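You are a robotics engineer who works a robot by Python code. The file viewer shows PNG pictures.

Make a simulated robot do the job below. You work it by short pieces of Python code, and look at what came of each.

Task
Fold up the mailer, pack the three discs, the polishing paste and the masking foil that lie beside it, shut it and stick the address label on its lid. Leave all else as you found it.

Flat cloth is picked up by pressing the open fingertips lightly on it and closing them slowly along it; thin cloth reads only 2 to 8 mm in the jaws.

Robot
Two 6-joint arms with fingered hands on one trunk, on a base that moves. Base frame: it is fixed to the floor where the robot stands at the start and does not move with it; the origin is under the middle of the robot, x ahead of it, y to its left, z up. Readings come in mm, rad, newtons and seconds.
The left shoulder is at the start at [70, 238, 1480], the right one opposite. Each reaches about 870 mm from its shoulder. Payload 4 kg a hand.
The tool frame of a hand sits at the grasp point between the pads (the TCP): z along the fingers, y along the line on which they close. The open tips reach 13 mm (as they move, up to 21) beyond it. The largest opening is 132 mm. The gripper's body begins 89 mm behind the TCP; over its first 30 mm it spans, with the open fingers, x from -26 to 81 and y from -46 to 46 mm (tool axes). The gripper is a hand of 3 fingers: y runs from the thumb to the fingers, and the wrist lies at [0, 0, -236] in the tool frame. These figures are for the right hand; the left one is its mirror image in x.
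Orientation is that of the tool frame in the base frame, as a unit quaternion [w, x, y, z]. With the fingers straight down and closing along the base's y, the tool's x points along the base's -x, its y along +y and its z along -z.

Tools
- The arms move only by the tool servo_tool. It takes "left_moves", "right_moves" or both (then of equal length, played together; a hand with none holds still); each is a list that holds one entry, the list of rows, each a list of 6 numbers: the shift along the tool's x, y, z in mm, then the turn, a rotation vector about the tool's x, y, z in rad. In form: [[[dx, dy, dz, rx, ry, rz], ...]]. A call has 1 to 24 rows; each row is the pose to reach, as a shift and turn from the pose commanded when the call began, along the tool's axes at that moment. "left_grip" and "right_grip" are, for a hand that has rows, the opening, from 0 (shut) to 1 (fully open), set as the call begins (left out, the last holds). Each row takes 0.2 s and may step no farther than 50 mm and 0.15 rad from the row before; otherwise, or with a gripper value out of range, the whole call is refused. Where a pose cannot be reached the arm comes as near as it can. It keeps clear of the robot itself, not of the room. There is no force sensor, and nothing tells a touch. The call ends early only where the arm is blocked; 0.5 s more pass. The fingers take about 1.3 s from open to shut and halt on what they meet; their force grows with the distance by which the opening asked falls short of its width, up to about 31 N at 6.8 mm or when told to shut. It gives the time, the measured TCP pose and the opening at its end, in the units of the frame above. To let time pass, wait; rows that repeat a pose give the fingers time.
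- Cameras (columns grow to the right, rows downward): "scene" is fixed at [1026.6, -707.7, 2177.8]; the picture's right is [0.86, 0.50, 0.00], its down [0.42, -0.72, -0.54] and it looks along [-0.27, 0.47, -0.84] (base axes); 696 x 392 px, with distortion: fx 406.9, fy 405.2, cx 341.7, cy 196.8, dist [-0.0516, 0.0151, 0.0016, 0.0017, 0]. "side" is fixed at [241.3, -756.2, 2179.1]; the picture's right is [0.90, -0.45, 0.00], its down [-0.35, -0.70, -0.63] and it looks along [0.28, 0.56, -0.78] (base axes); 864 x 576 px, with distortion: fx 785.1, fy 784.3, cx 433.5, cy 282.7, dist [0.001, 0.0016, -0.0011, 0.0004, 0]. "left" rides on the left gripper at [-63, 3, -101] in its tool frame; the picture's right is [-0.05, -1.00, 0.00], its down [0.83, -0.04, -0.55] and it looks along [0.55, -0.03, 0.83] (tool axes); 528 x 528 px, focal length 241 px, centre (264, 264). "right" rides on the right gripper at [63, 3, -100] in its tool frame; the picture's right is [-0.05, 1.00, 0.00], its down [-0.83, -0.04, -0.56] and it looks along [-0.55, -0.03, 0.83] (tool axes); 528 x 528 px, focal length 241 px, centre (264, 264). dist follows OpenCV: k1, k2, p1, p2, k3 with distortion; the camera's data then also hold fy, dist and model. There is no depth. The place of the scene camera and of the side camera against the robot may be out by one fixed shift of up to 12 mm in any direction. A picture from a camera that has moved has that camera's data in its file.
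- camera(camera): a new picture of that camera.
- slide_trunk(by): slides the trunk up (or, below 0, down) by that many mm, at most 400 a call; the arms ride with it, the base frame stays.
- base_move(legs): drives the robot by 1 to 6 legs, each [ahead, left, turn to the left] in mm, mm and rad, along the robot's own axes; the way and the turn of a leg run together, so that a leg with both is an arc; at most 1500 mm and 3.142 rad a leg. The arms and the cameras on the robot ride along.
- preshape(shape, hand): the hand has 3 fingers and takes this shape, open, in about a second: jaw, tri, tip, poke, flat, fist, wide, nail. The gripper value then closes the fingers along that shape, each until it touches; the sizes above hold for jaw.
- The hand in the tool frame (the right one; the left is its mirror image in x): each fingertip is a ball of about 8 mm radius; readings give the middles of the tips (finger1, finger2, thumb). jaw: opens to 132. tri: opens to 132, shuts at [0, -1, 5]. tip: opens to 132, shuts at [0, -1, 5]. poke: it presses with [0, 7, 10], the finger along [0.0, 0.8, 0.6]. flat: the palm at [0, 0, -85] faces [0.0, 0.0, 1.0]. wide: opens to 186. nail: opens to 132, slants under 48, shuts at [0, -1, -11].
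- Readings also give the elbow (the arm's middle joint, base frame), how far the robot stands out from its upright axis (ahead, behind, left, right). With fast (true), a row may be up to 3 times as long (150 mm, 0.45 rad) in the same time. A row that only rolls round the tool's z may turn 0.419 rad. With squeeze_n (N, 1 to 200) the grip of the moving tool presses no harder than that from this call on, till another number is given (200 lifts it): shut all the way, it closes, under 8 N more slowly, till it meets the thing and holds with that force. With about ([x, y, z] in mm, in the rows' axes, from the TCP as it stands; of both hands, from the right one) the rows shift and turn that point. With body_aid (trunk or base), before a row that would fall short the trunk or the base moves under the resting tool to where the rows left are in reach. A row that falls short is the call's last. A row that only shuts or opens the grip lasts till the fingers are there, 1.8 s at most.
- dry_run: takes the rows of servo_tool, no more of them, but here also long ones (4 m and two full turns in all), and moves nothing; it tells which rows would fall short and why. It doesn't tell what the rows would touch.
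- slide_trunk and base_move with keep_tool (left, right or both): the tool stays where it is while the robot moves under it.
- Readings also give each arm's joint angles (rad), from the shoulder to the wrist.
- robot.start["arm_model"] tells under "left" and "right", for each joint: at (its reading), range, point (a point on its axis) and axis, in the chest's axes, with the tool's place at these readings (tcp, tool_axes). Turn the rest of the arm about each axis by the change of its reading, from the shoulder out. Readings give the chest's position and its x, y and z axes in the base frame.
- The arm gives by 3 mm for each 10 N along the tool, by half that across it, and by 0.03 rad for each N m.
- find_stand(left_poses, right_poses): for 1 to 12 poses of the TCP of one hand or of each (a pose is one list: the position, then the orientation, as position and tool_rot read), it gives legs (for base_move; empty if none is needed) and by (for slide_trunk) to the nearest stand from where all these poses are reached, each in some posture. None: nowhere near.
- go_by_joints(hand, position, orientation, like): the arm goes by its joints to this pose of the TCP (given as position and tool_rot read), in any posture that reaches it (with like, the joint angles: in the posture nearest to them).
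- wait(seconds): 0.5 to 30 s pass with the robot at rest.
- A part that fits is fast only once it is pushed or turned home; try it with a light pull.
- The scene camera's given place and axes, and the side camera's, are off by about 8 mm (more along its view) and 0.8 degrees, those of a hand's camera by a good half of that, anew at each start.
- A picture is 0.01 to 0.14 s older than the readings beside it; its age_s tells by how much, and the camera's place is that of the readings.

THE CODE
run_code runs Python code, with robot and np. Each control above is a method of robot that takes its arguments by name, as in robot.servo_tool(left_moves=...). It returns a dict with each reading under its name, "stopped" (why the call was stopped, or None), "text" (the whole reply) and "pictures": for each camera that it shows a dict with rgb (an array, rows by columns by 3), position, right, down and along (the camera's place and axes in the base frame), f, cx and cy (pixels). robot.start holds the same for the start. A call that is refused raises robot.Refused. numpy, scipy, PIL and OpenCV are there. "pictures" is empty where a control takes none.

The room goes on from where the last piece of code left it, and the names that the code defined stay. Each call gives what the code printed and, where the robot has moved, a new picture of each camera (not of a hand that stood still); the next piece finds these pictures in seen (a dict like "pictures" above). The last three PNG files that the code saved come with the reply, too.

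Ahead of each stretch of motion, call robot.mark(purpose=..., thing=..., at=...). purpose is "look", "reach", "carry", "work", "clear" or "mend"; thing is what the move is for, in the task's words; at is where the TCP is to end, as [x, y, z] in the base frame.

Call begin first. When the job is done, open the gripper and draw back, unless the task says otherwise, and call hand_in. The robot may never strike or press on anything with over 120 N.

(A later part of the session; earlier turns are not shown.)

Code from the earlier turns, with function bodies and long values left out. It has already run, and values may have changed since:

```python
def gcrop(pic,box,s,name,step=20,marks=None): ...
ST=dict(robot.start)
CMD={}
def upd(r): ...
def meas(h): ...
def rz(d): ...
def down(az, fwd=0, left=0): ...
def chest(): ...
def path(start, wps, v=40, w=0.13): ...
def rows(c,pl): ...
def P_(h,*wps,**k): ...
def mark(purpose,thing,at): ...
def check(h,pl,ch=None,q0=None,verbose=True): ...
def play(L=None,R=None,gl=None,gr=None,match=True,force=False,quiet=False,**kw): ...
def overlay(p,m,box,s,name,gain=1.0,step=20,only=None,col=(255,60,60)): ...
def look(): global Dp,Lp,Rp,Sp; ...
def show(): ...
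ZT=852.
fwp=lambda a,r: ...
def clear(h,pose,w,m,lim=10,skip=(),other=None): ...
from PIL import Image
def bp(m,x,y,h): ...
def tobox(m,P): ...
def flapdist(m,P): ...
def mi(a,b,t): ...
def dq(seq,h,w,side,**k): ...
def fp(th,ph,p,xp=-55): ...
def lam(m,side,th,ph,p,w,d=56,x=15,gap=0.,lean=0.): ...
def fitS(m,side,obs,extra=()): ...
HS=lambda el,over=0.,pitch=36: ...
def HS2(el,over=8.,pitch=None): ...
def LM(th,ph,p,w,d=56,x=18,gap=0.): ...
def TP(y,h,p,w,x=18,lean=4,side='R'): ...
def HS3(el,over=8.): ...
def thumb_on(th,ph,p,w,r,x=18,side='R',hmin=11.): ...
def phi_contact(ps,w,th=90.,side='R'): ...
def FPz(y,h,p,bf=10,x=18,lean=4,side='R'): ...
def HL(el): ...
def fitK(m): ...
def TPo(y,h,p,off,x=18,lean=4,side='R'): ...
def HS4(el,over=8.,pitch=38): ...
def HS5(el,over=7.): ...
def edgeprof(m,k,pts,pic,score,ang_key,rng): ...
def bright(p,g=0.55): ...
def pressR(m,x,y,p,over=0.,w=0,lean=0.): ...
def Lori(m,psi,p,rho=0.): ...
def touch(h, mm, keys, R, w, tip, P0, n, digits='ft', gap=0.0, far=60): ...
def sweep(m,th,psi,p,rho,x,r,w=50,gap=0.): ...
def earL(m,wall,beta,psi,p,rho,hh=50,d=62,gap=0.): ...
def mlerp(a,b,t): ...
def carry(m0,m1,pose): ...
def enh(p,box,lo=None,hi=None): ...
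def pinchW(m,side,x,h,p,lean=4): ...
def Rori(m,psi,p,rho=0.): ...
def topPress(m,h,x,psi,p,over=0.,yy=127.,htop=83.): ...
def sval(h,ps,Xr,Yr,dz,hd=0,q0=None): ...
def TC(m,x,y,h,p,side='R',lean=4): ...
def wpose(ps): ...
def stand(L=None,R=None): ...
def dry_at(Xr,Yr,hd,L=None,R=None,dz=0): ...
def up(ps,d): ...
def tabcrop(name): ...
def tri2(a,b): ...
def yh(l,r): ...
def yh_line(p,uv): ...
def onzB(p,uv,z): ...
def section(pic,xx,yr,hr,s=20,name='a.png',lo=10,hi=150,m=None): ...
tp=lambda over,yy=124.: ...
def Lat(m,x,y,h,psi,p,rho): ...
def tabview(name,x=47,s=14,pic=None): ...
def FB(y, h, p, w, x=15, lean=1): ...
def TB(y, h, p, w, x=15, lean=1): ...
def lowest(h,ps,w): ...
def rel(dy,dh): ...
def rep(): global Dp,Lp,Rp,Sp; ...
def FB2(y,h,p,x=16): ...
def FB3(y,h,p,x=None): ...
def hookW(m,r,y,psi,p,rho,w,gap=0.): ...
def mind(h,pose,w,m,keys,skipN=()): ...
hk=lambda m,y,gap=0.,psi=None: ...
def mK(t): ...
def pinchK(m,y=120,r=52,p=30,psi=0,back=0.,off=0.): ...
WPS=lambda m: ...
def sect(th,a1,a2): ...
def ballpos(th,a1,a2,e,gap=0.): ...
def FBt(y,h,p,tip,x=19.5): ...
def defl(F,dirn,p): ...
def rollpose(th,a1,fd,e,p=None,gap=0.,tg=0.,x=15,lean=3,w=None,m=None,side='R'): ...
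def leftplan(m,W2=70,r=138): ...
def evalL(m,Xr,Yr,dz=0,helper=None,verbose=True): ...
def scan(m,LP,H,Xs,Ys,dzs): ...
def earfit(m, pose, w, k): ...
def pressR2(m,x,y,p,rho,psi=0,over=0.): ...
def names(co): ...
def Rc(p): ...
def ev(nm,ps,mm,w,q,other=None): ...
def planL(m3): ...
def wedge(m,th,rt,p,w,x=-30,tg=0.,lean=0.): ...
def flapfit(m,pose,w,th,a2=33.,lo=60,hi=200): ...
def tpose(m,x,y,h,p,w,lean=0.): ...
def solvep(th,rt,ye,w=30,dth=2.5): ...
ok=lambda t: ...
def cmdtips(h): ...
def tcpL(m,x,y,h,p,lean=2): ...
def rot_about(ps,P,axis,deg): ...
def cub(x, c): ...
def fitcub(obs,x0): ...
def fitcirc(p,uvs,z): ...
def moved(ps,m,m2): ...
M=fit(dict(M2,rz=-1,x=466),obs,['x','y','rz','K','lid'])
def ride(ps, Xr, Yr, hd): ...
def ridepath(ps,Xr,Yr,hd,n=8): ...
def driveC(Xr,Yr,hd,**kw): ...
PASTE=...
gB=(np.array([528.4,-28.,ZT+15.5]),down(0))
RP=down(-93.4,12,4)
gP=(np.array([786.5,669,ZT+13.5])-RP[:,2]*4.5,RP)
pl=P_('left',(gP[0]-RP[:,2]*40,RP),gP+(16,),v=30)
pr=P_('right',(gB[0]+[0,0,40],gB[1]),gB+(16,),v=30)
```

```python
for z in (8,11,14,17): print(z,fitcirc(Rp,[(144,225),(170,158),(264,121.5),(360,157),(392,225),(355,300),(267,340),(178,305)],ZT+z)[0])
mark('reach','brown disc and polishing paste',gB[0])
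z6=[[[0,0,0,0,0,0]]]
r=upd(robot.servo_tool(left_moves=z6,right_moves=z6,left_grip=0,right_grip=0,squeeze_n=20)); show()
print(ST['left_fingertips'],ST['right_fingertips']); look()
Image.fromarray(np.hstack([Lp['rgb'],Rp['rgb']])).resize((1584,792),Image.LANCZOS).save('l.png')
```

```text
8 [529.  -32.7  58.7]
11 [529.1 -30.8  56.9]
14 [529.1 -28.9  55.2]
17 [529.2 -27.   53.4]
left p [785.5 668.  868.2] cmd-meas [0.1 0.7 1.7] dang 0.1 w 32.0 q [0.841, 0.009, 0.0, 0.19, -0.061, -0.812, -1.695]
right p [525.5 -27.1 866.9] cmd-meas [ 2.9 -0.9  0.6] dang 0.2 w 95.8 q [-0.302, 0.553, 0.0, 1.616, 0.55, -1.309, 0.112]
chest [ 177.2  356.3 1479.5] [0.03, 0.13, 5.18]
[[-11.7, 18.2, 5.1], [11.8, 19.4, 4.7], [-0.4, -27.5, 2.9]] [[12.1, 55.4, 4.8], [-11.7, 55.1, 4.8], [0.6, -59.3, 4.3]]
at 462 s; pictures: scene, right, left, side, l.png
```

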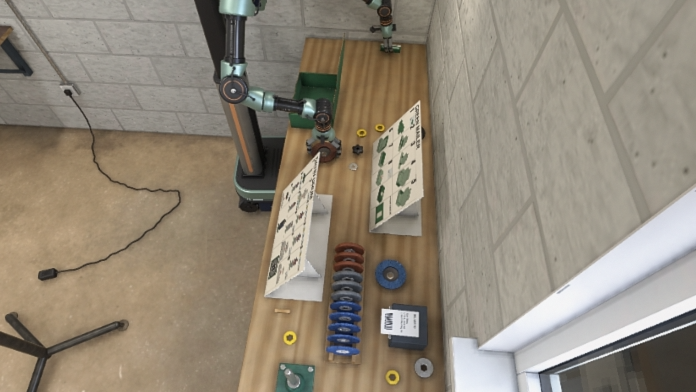

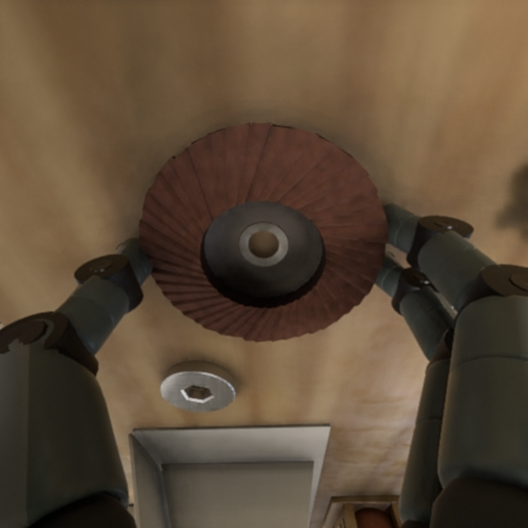

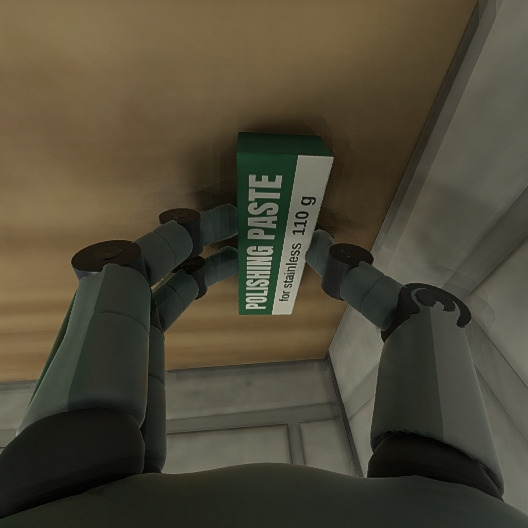

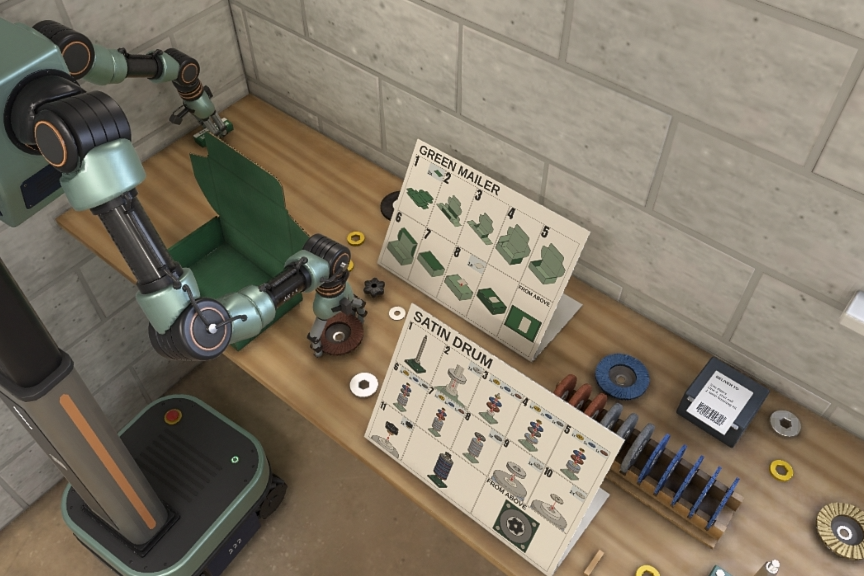

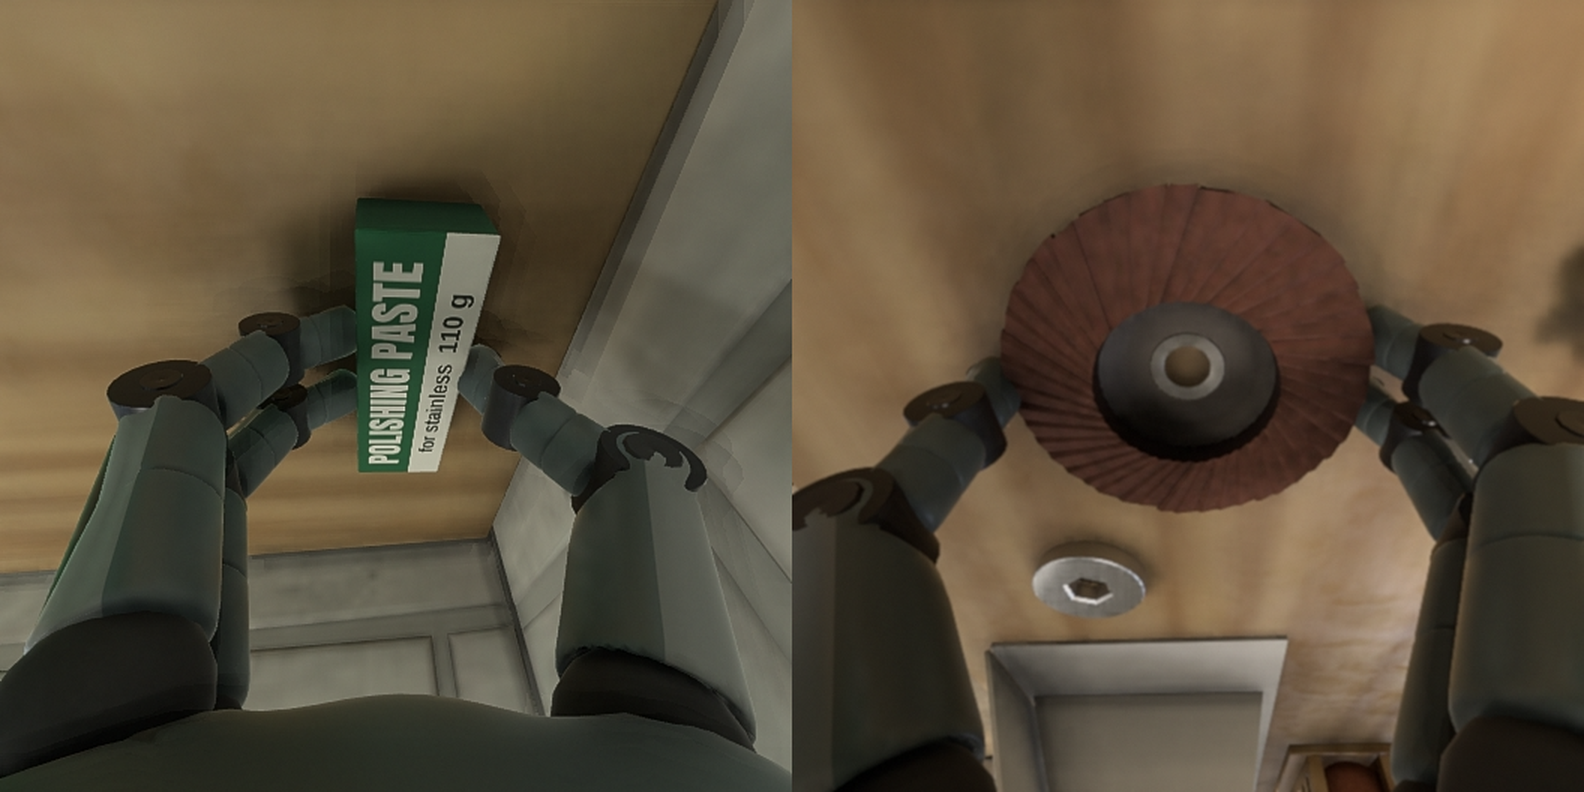

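```python
def boxR(m,az=0,fw=0,lf=0): return rz(m['rz'])@down(az,fw,lf)
plB=(bp(M,0,-56,0)*[1,1,0]+[0,0,870.],boxR(M)); preB=(plB[0]+[0,0,92],plB[1])
c=CMD['right']
pr=P_('right',(c[0]+[-4,-2,25],c[1],14),(c[0]+[-45,0,80],c[1],30),(np.array([462,20,966.]),boxR(M),35),(preB[0]+[0,-40,3],preB[1],40),preB+(22,))
# paste: level orientation kept, long side turned across the box
RPp=rz(M['rz']+93.4)@CMD['left'][1]
offP=CMD['left'][1].T@(np.array([787.8,669.5,ZT])-meas('left')[0]); print(offP)
plP=(bp(M,-27,64,0)*[1,1,0]+[0,0,ZT+2.8]-RPp@offP,RPp); preP=(plP[0]+[0,0,100],RPp)
ST2=(105,55,0)
rL=ride(preP,*ST2); print(rL[0].round(), 'place',sval('left',plP,*ST2[:2],0)[:3],sval('left',preP,*ST2[:2],0)[:3],clear('left',plP,54,M,lim=12,skip=('base',)))
c=CMD['left']
pl=P_('left',(c[0]+[-6,-4,25],c[1],14),(c[0]+[-60,-25,85],rz(8)@c[1],35),rL+(45,),w=0.145)
check('left',pl); check('right',pr)
print([clear('right',ps,100,M,lim=12) for ps in pr]); print([clear('left',ps,34,M,lim=20) for ps in pl+ridepath(rL,*ST2)])
print(dry_at(*ST2,L=[preP,plP])[:200])
print('floor things',[onzB(Sp,uv,0).round() for uv in ((47,273),(178,193),(124,325),(10,318))])
```

```text
[-1.1 -0.3 16.4]
[488. 631. 971.] place (np.float64(113.73286871472841), np.float64(0.14883262751621346), np.float64(6.938893903907228e-18)) (np.float64(158.07680143399418), np.float64(0.17474272640651792), np.float64(6.938893903907228e-18)) ['F:tprox 10', 'bench:ftip 1']
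left n 16 ikerr 0.0 margin 0.18 self -0.04 |j6|>0.98 jump 0.29 armYmax 713 armZmin 1058 q [-0.19, -0.19, 0.0, 1.97, -0.41, -1.83, -0.17]
right n 13 ikerr 0.0 margin 0.18 self -0.08 |j6|>1.28 jump 0.19 armYmax 260 armZmin 1061 q [-0.47, -0.23, 0.0, 2.18, -0.2, -1.7, -0.0]
[['WR:cam 8'], ['WR:cam 8'], [], [], [], [], [], [], [], [], [], [], []]
[['bench:ftip 14', 'roomwall:tprox 16'], ['roomwall:tprox 18'], [], [], [], [], [], [], [], [], [], [], [], [], [], [], [], [], [], [], [], [], [], []]
left hand would fall short: row 1 (row 1: the arm would meet the robot's body; short by 29.0 mm and 0.157 rad; another posture of the arm reaches the last pose; with body_aid the robot looks for a pla
floor things [array([-1061.,  -358.,     0.]), array([-458.,  242.,    0.]), array([-506., -603.,    0.]), array([-1148.,  -627.,     0.])]
at 462 s; pictures: scene, side
```

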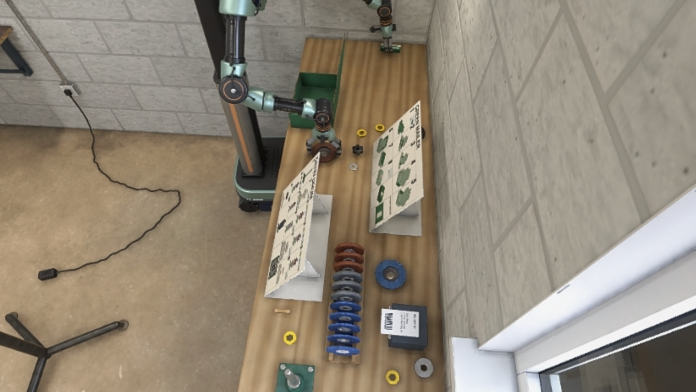

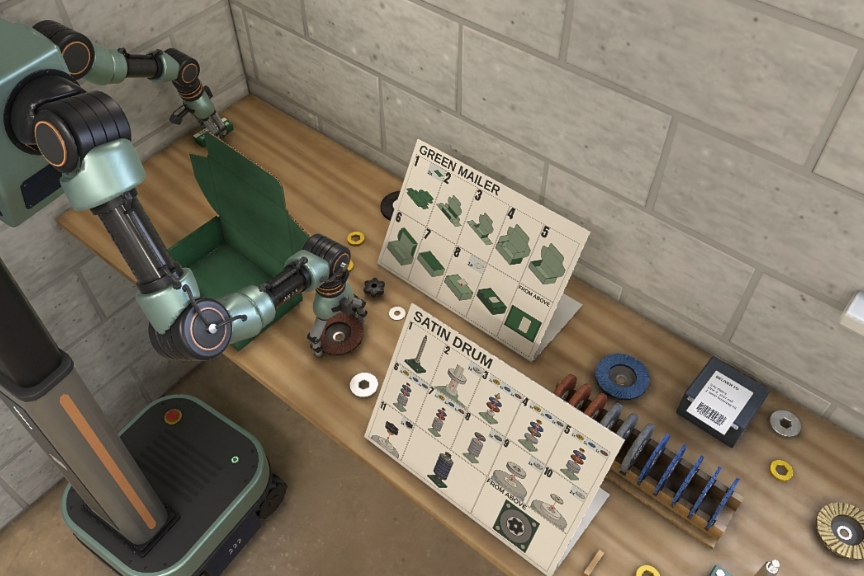

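```python
for tl,yy in ((4,-58),(6,-58),(8,-58)):
    plB=(bp(M,0,yy,0)*[1,1,0]+[0,0,870.],boxR(M,0,0,tl)); preB=(plB[0]+[0,-3,92],boxR(M,0,0,tl+1.5))
    print(tl,yy,ok(robot.dry_run(right_moves=[rows(CMD['right'],[(np.array([462,20,966.]),boxR(M)),preB,plB])])['text']),check('right',[preB],verbose=False)[2][[0,1]].round(2).tolist(),'s %.2f %.2f'%(sval('right',preB,*chest()[0][:2],0,5.18)[1],sval('right',plB,*chest()[0][:2],0,5.18)[1]),clear('right',plB,120,M,lim=12,skip=('base',)))
q0=np.array([-0.19,-0.19,0,1.97,-0.41,-1.83,-0.17])
for ST2 in ((100,25,0),(60,30,0),(100,45,-3)):
    rL=ride(preP,*ST2); print(ST2,rL[0].round(),'s %.2f %.2f'%(sval('left',plP,*ST2[:2],0,ST2[2],q0=q0)[1],sval('left',preP,*ST2[:2],0,ST2[2],q0=q0)[1])); check('left',P_('left',rL))
```

```text
4 -58 True [-0.48, -0.06] s 0.09 0.08 ['F:ttip 12', 'bench:ftip 5']
6 -58 True [-0.48, -0.01] s 0.14 0.11 ['F:ttip 12', 'bench:ftip 4']
8 -58 True [-0.48, 0.04] s 0.19 0.14 ['F:ttip 12', 'bench:ftip 4']
(100, 25, 0) [490. 661. 971.] s 0.11 0.10
left n 13 ikerr 0.0 margin 0.14 self 0.08 |j6|>1.06 jump 0.48 armYmax 708 armZmin 1053 q [-0.17, -0.05, 0.0, 1.97, -0.27, -1.86, -0.12]
(60, 30, 0) [530. 660. 971.] s 0.10 0.08
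left n 13 ikerr 0.0 margin 0.14 self 0.08 |j6|>1.04 jump 0.44 armYmax 708 armZmin 1053 q [-0.04, -0.07, 0.0, 1.84, -0.29, -1.86, -0.12]
(100, 45, -3) [476. 657. 971.] s 0.11 0.09
left n 14 ikerr 0.0 margin 0.14 self 0.07 |j6|>1.05 jump 0.47 armYmax 708 armZmin 1053 q [-0.2, -0.07, 0.0, 2.0, -0.28, -1.87, -0.07]
at 462 s; pictures: scene, side
```

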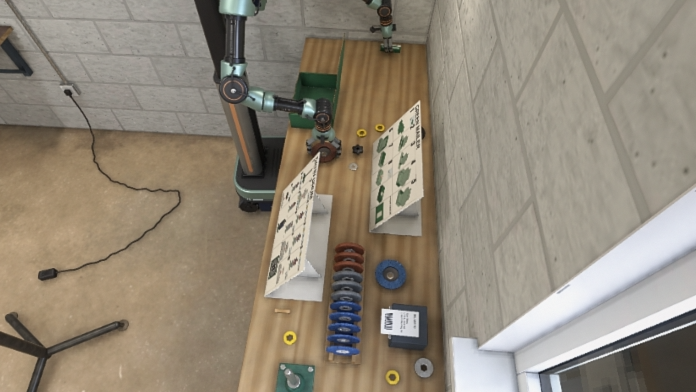

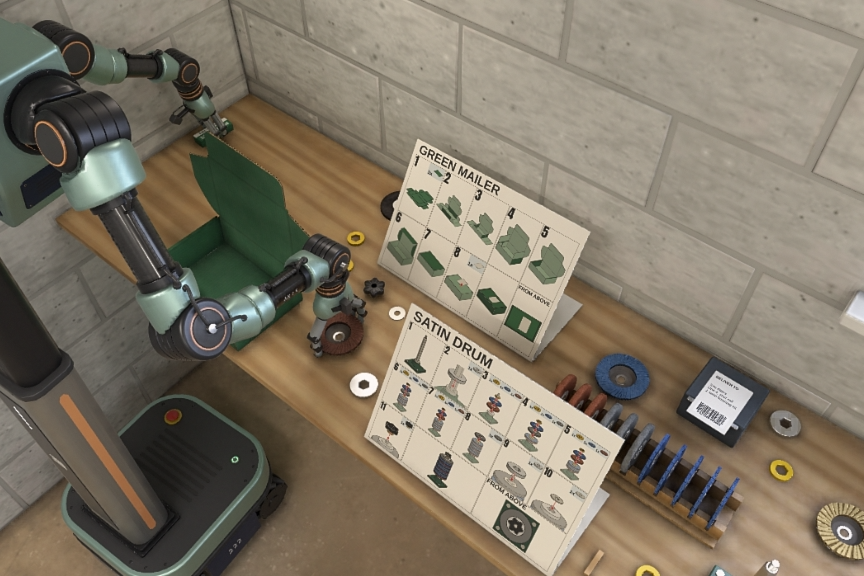

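```python
plB=(bp(M,0,-58,0)*[1,1,0]+[0,0,870.5],boxR(M,0,0,3)); preB=(plB[0]+[0,-2,92],boxR(M,0,0,4.5))
c=CMD['right']
pr=P_('right',(c[0]+[-4,-3,25],c[1],14),(c[0]+[-45,-2,80],c[1],30),(np.array([462,20,966.]),boxR(M,0,0,1),35),(preB[0]+[0,-40,3],preB[1],40),preB+(22,))
ST2=(100,30,0); rL=ride(preP,*ST2); rL=(rL[0]+[0,-4,0],rL[1])
c=CMD['left']
pl=P_('left',(c[0]+[-10,-4,20],c[1],11),(c[0]+[-60,-22,80],rz(8)@c[1],35),rL+(45,),w=0.145)
mark('carry','brown disc',preB[0])
play(L=pl,R=pr)
look()
overlay(Rp,M,(0,0,528,528),2,'r.png',gain=1.4,step=40,only=('base','K','F','IR','IL'))
print(ST['left_fingertips'],ST['right_fingertips'])
```

```text
left p [489.7 652.  968.4] cmd-meas [ 0.6 -0.1  2.6] dang 0.2 w 31.3 q [-0.173, -0.094, 0.0, 1.967, -0.318, -1.855, -0.136]
right p [458.4 177.1 963.1] cmd-meas [ 1.6  0.4 -0.6] dang 0.4 w 95.2 q [-0.48, -0.098, 0.0, 2.197, -0.01, -1.712, 0.079]
chest [ 173.7  357.2 1479. ] [-0.02, 0.05, 5.18]
[[-11.7, 18.2, 5.1], [11.8, 19.4, 4.7], [-0.1, -26.2, 3.5]] [[12.1, 55.4, 4.8], [-11.7, 55.1, 4.8], [0.6, -59.3, 4.3]]
at 466 s; pictures: scene, right, left, side, r.png
```

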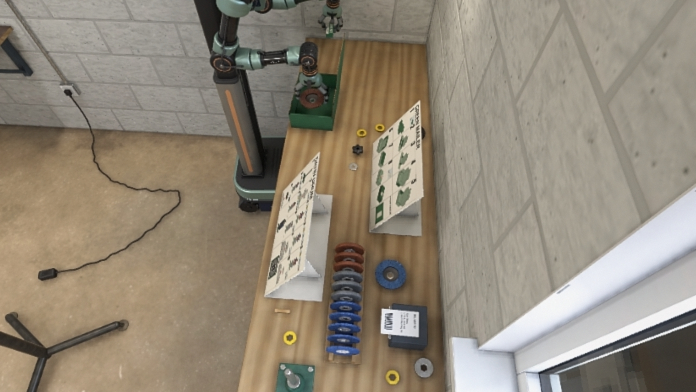

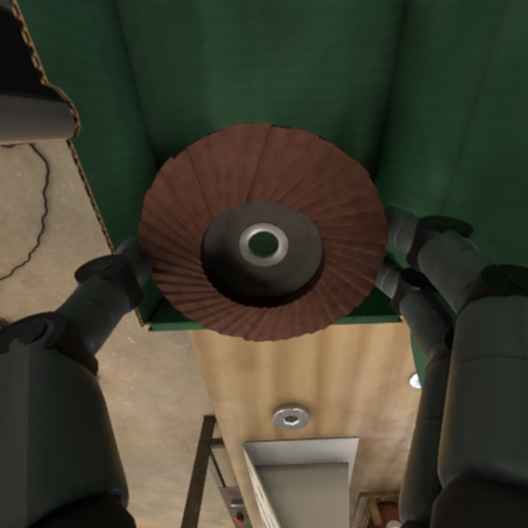

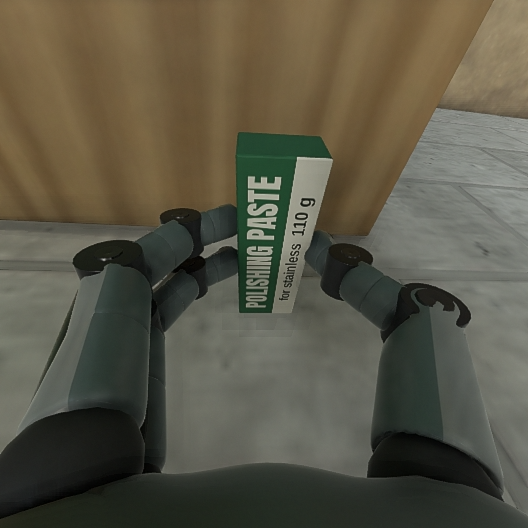

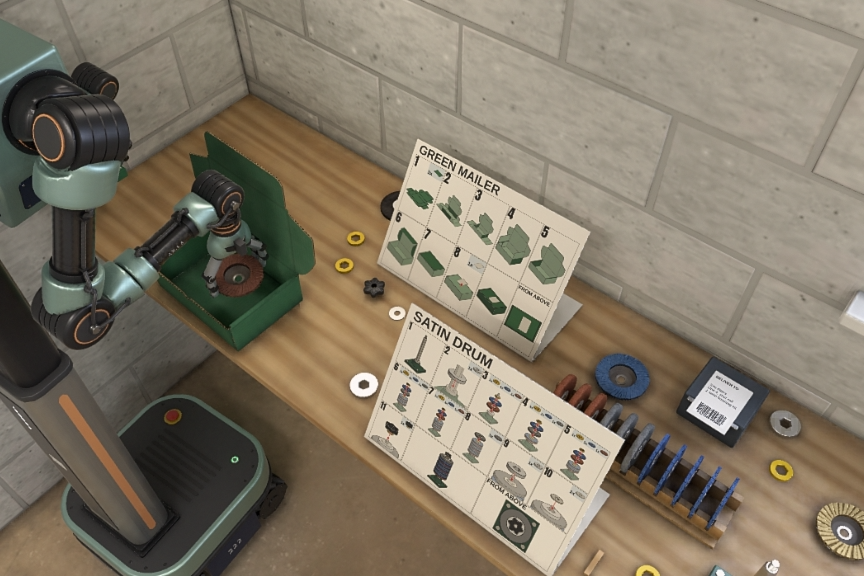

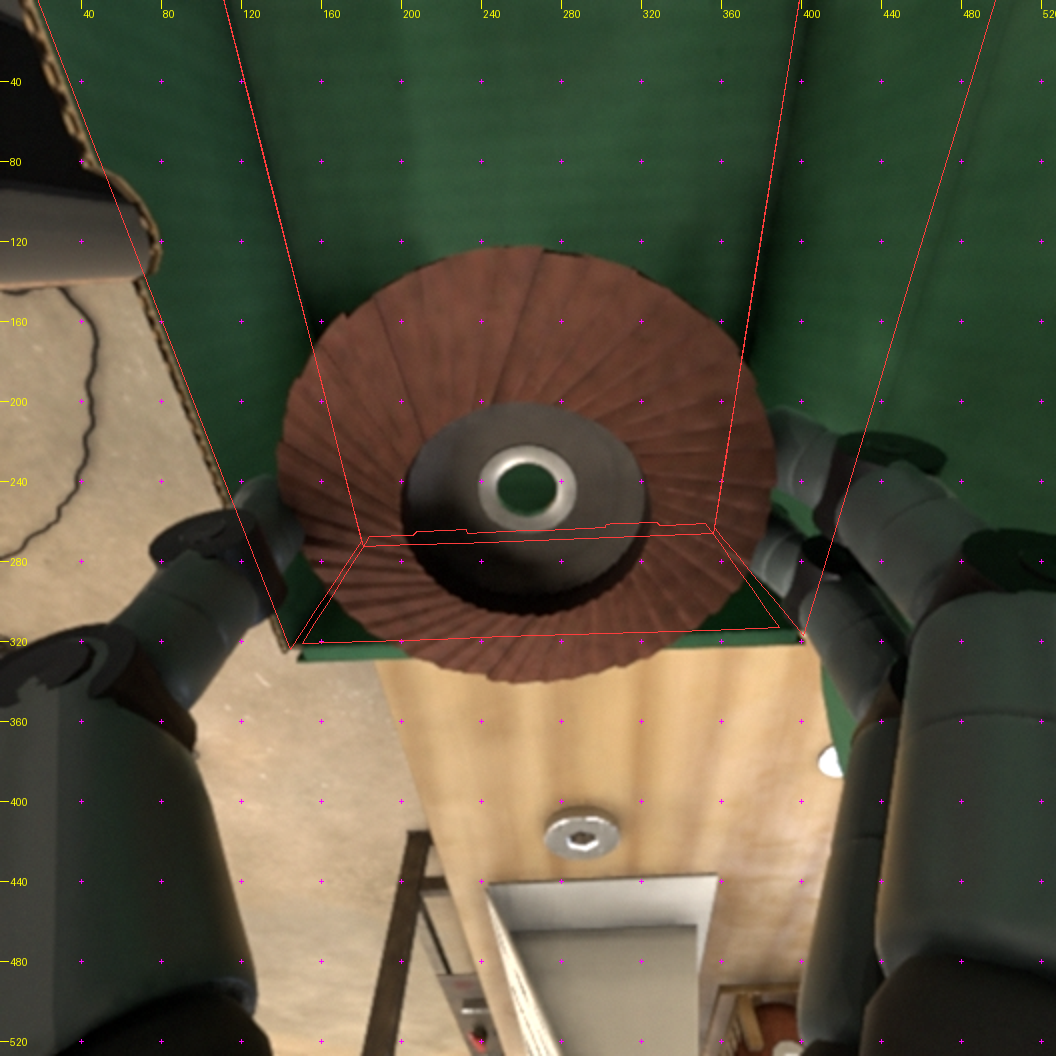

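```python
tg=(plB[0]+[1.5,0,-0.5],plB[1])
pr=P_('right',(tg[0]+[0,0,22],tg[1],30),tg+(10,))
mark('carry','brown disc',tg[0])
play(R=pr,quiet=True); print(meas('right')[0])
up_=(tg[0]+[-2,-4,100],boxR(M,0,0,4.5)); up2=(tg[0]+[-12,-40,135],boxR(M,0,0,3))
pr=[tg,tg]+path(tg,[(tg[0]+[0,0,14],tg[1],14),up_+(35,),up2+(40,)])
mark('clear','brown disc',up2[0])
play(R=pr,gr=120/132)
look()
Image.fromarray(np.clip(Rp['rgb']*1.4,0,255).astype(np.uint8)).resize((792,792),Image.LANCZOS).save('r.png')
```

```text
[461.  181.3 871.1]
left p [489.7 651.3 970.2] cmd-meas [0.6 0.5 0.8] dang 0.2 w 30.9 q [-0.173, -0.094, 0.0, 1.967, -0.318, -1.855, -0.136]
right p [ 444.5  138.6 1005.4] cmd-meas [ 4.9  0.9 -0.4] dang 0.5 w 119.6 q [-0.518, 0.138, 0.0, 2.36, 0.183, -1.824, 0.244]
chest [ 174.4  355.9 1479.9] [0.05, 0.05, 5.18]
at 471 s; pictures: scene, right, side, r.png
```

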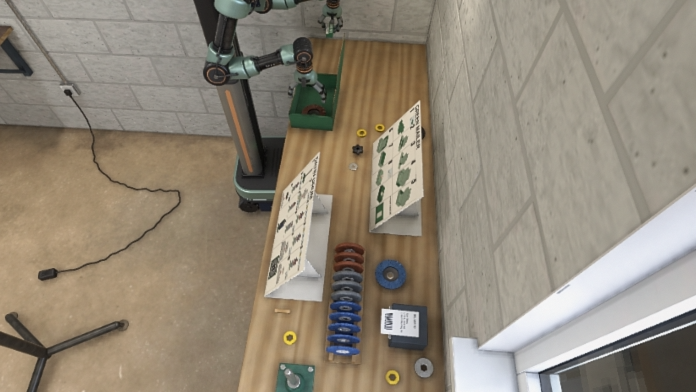

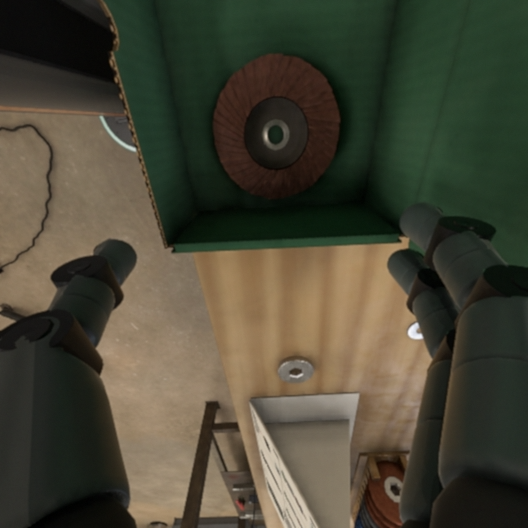

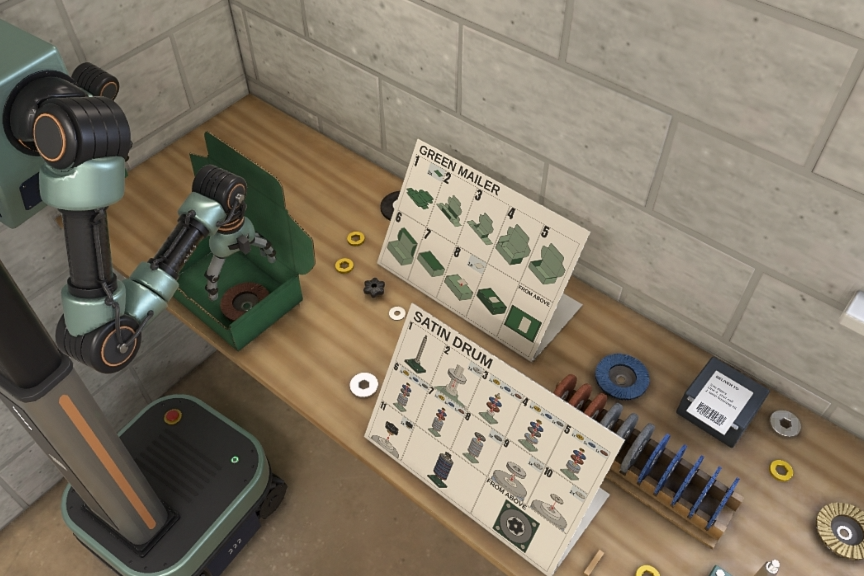

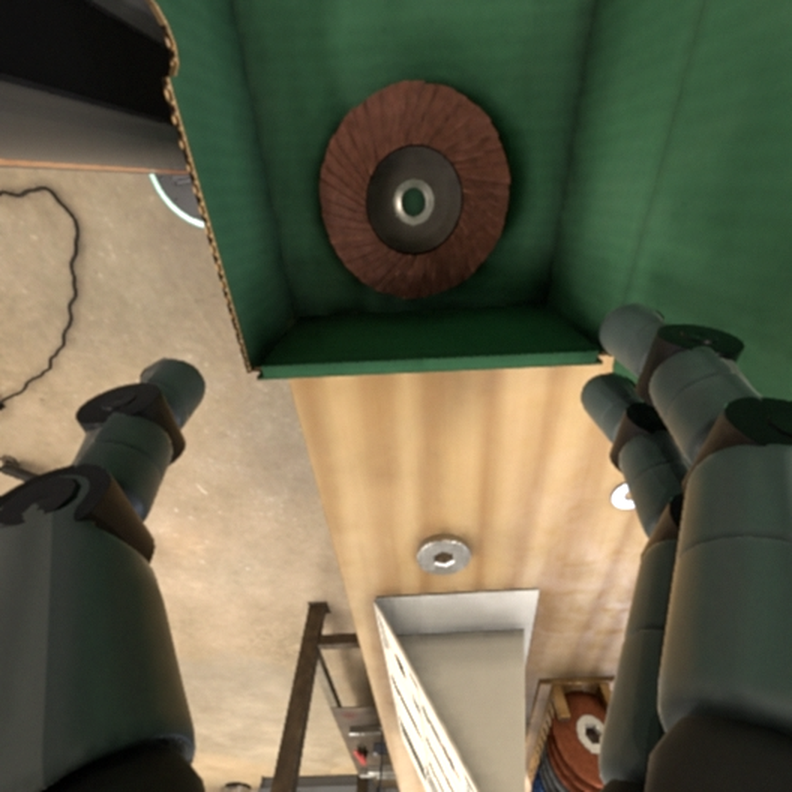

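```python
print([clear('left',ps,34,M,lim=20) for ps in ridepath(CMD['left'],*ST2)],[clear('right',ps,120,M,lim=20) for ps in ridepath(CMD['right'],*ST2)])
mark('carry','polishing paste',preP[0])
driveC(*ST2); show(); look()
overlay(Lp,M,(0,0,528,528),2,'l.png',gain=1.4,step=40,only=('base','K','F','IR','IL'))
print(tobox(M,meas('left')[0]).round(1),tobox(M,preP[0]).round(1))
```

```text
[[], [], [], [], [], [], [], []] [[], [], [], [], [], [], [], []]
robot 99.0 34.7 -0.16 None [404.0, 268.0, 295.0, 338.0]
left p [441.2 299.2 969.7] cmd-meas [0. 0. 0.] dang 0.0 w 31.0 q [-0.173, -0.096, 0.0, 1.967, -0.318, -1.854, -0.136]
right p [ 352.  -207.3 1005.4] cmd-meas [0. 0. 0.] dang 0.0 w 119.6 q [-0.517, 0.141, 0.0, 2.358, 0.185, -1.822, 0.246]
chest [  99.6   32.9 1479. ] [0.08, 0.03, -0.02]
[-22.9  61.  116.8] [-25.3  61.8 118.1]
at 474 s; pictures: scene, right, left, side, l.png
```

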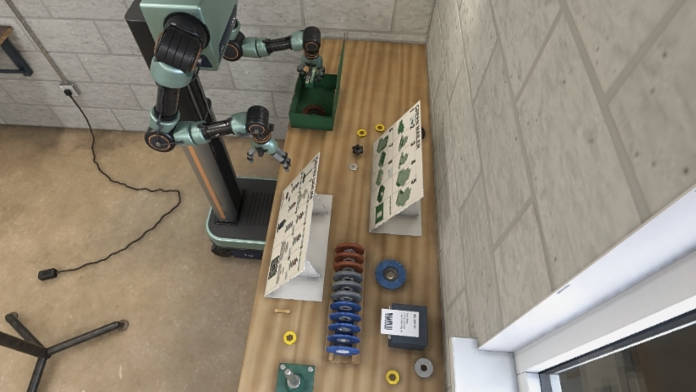

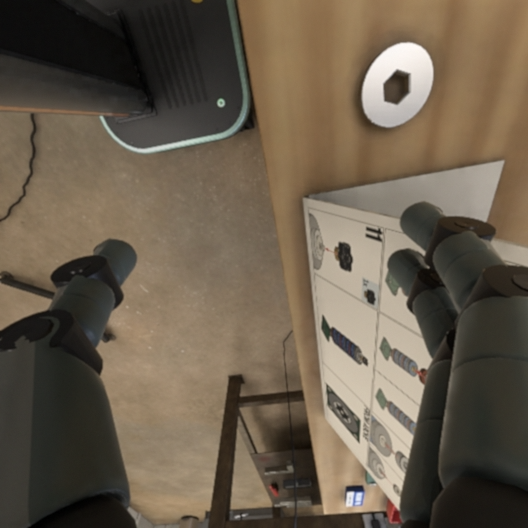

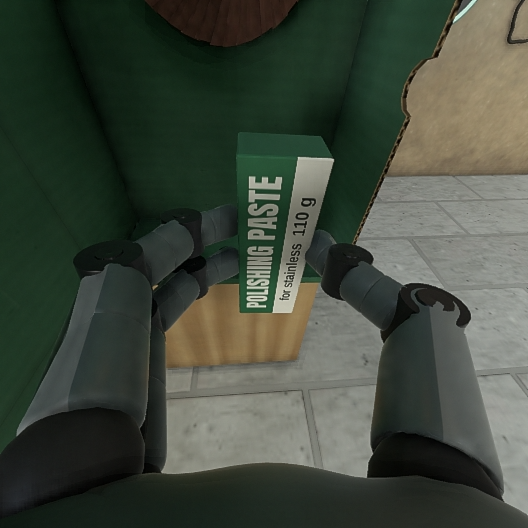

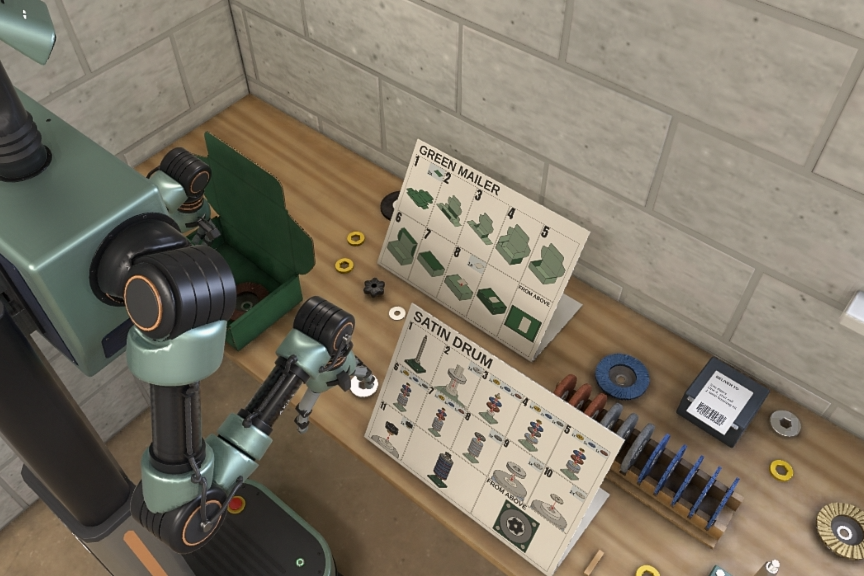

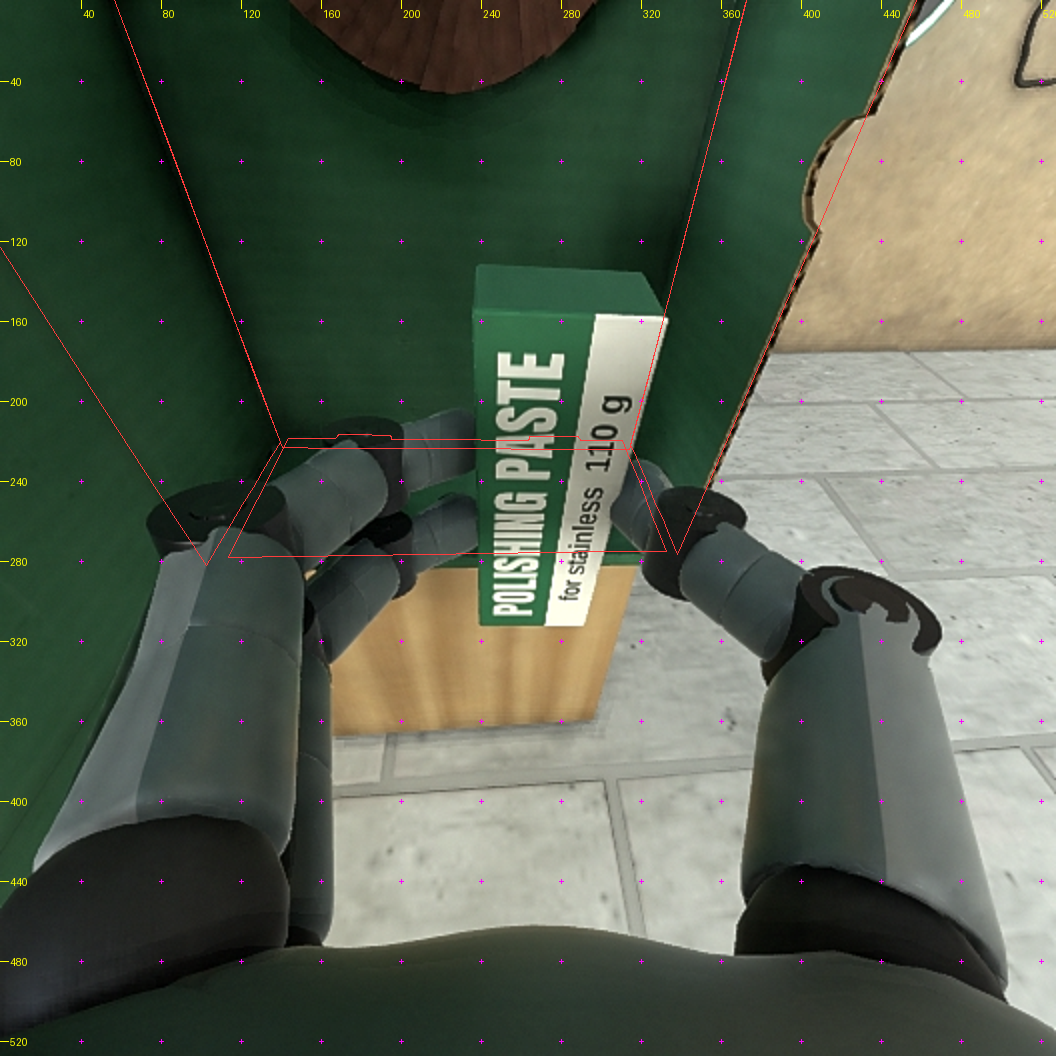

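```python
gcrop(Rp,(305,455,410,528),11,'r.png',step=10)
```

```text
at 474 s; pictures: r.png
```

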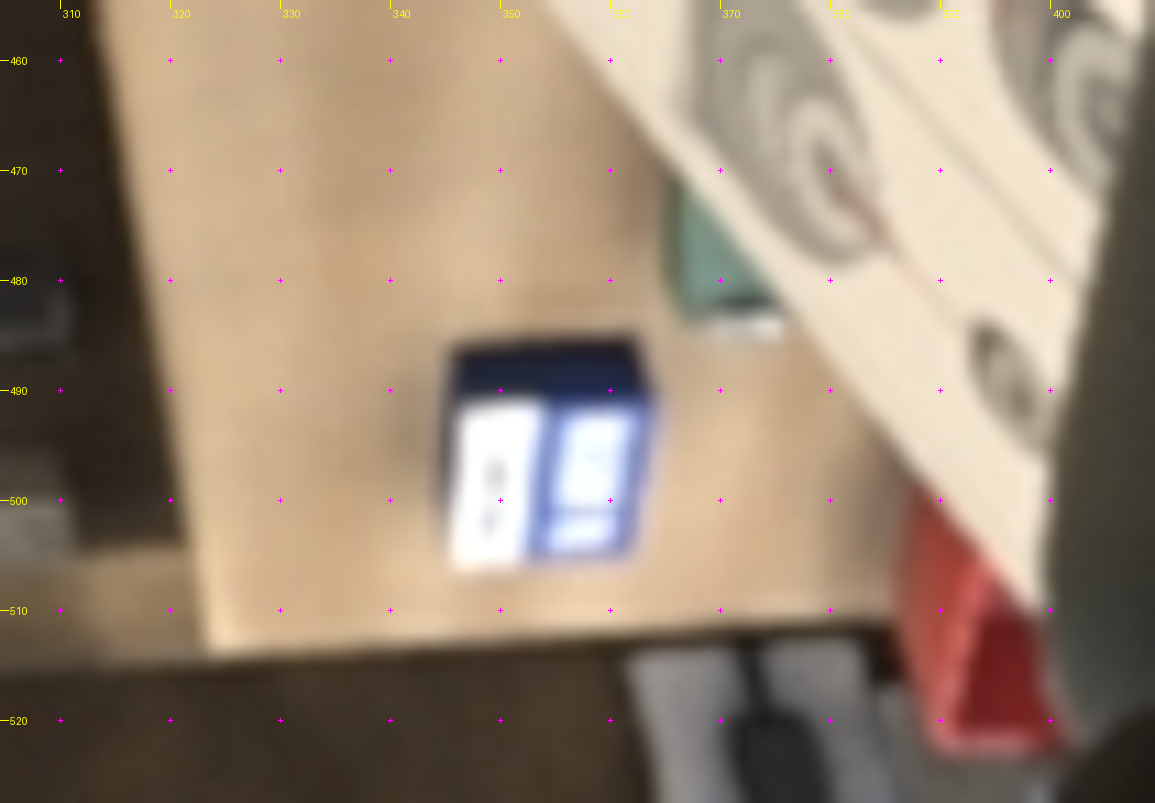

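```python
FOIL=fitcub([(Rp,(-1,1,0),(345.3,485.7)),(Rp,(1,1,0),(362.5,484.5)),(Rp,(-1,1,1),(346,491)),(Rp,(1,1,1),(364.5,490.5)),(Rp,(-1,-1,1),(345.3,506.5)),(Rp,(1,-1,1),(362,505.3))],[440,-1050,0,45,100,20])
print('bench end',onzB(Rp,(323.5,514.5),ZT).round(),'toolbox',onzB(Rp,(386,508),ZT).round())
print(clear('left',plP,54,M,lim=12,skip=('base',)),tobox(M,plP[0]).round(1))
```

```text
[  449.  -1060.9    -1.4    45.8   112.1    11.3] [-0.3 -0.1  0.3  0.1  0.2  0.2 -0.2 -0.2  0.1 -0.2 -0.1  0.2]
bench end [  360. -1224.   852.] toolbox [  547. -1196.   852.]
['F:tprox 10', 'bench:ftip 1'] [-25.3  61.8  18.1]
at 474 s; pictures: none, as the robot has not moved
```

```python
tg=(plP[0]+[0,0,0.3],plP[1])
mark('carry','polishing paste',tg[0])
play(L=P_('left',(tg[0]+[0,0,22],tg[1],30),tg+(10,)))
look()
Image.fromarray(np.clip(Lp['rgb']*1.4,0,255).astype(np.uint8)).resize((792,792),Image.LANCZOS).save('l.png')
gcrop(Sp,(315,230,450,392),7,'s.png',step=10)
gcrop(Dp,(570,330,864,576),4,'d.png',step=20)
```

```text
left p [440.  299.9 872. ] cmd-meas [-1.2  0.2 -0.7] dang 0.2 w 31.1 q [-0.171, -0.065, 0.0, 1.655, -0.276, -1.56, -0.038]
right p [ 350.8 -206.1 1006.9] cmd-meas [ 1.2 -1.2 -1.5] dang 0.2 w 119.6 q [-0.518, 0.141, 0.0, 2.358, 0.185, -1.822, 0.244]
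chest [ 100.2   34.4 1479.1] [0.02, 0.03, -0.01]
at 475 s; pictures: scene, left, side, l.png, s.png, d.png
```

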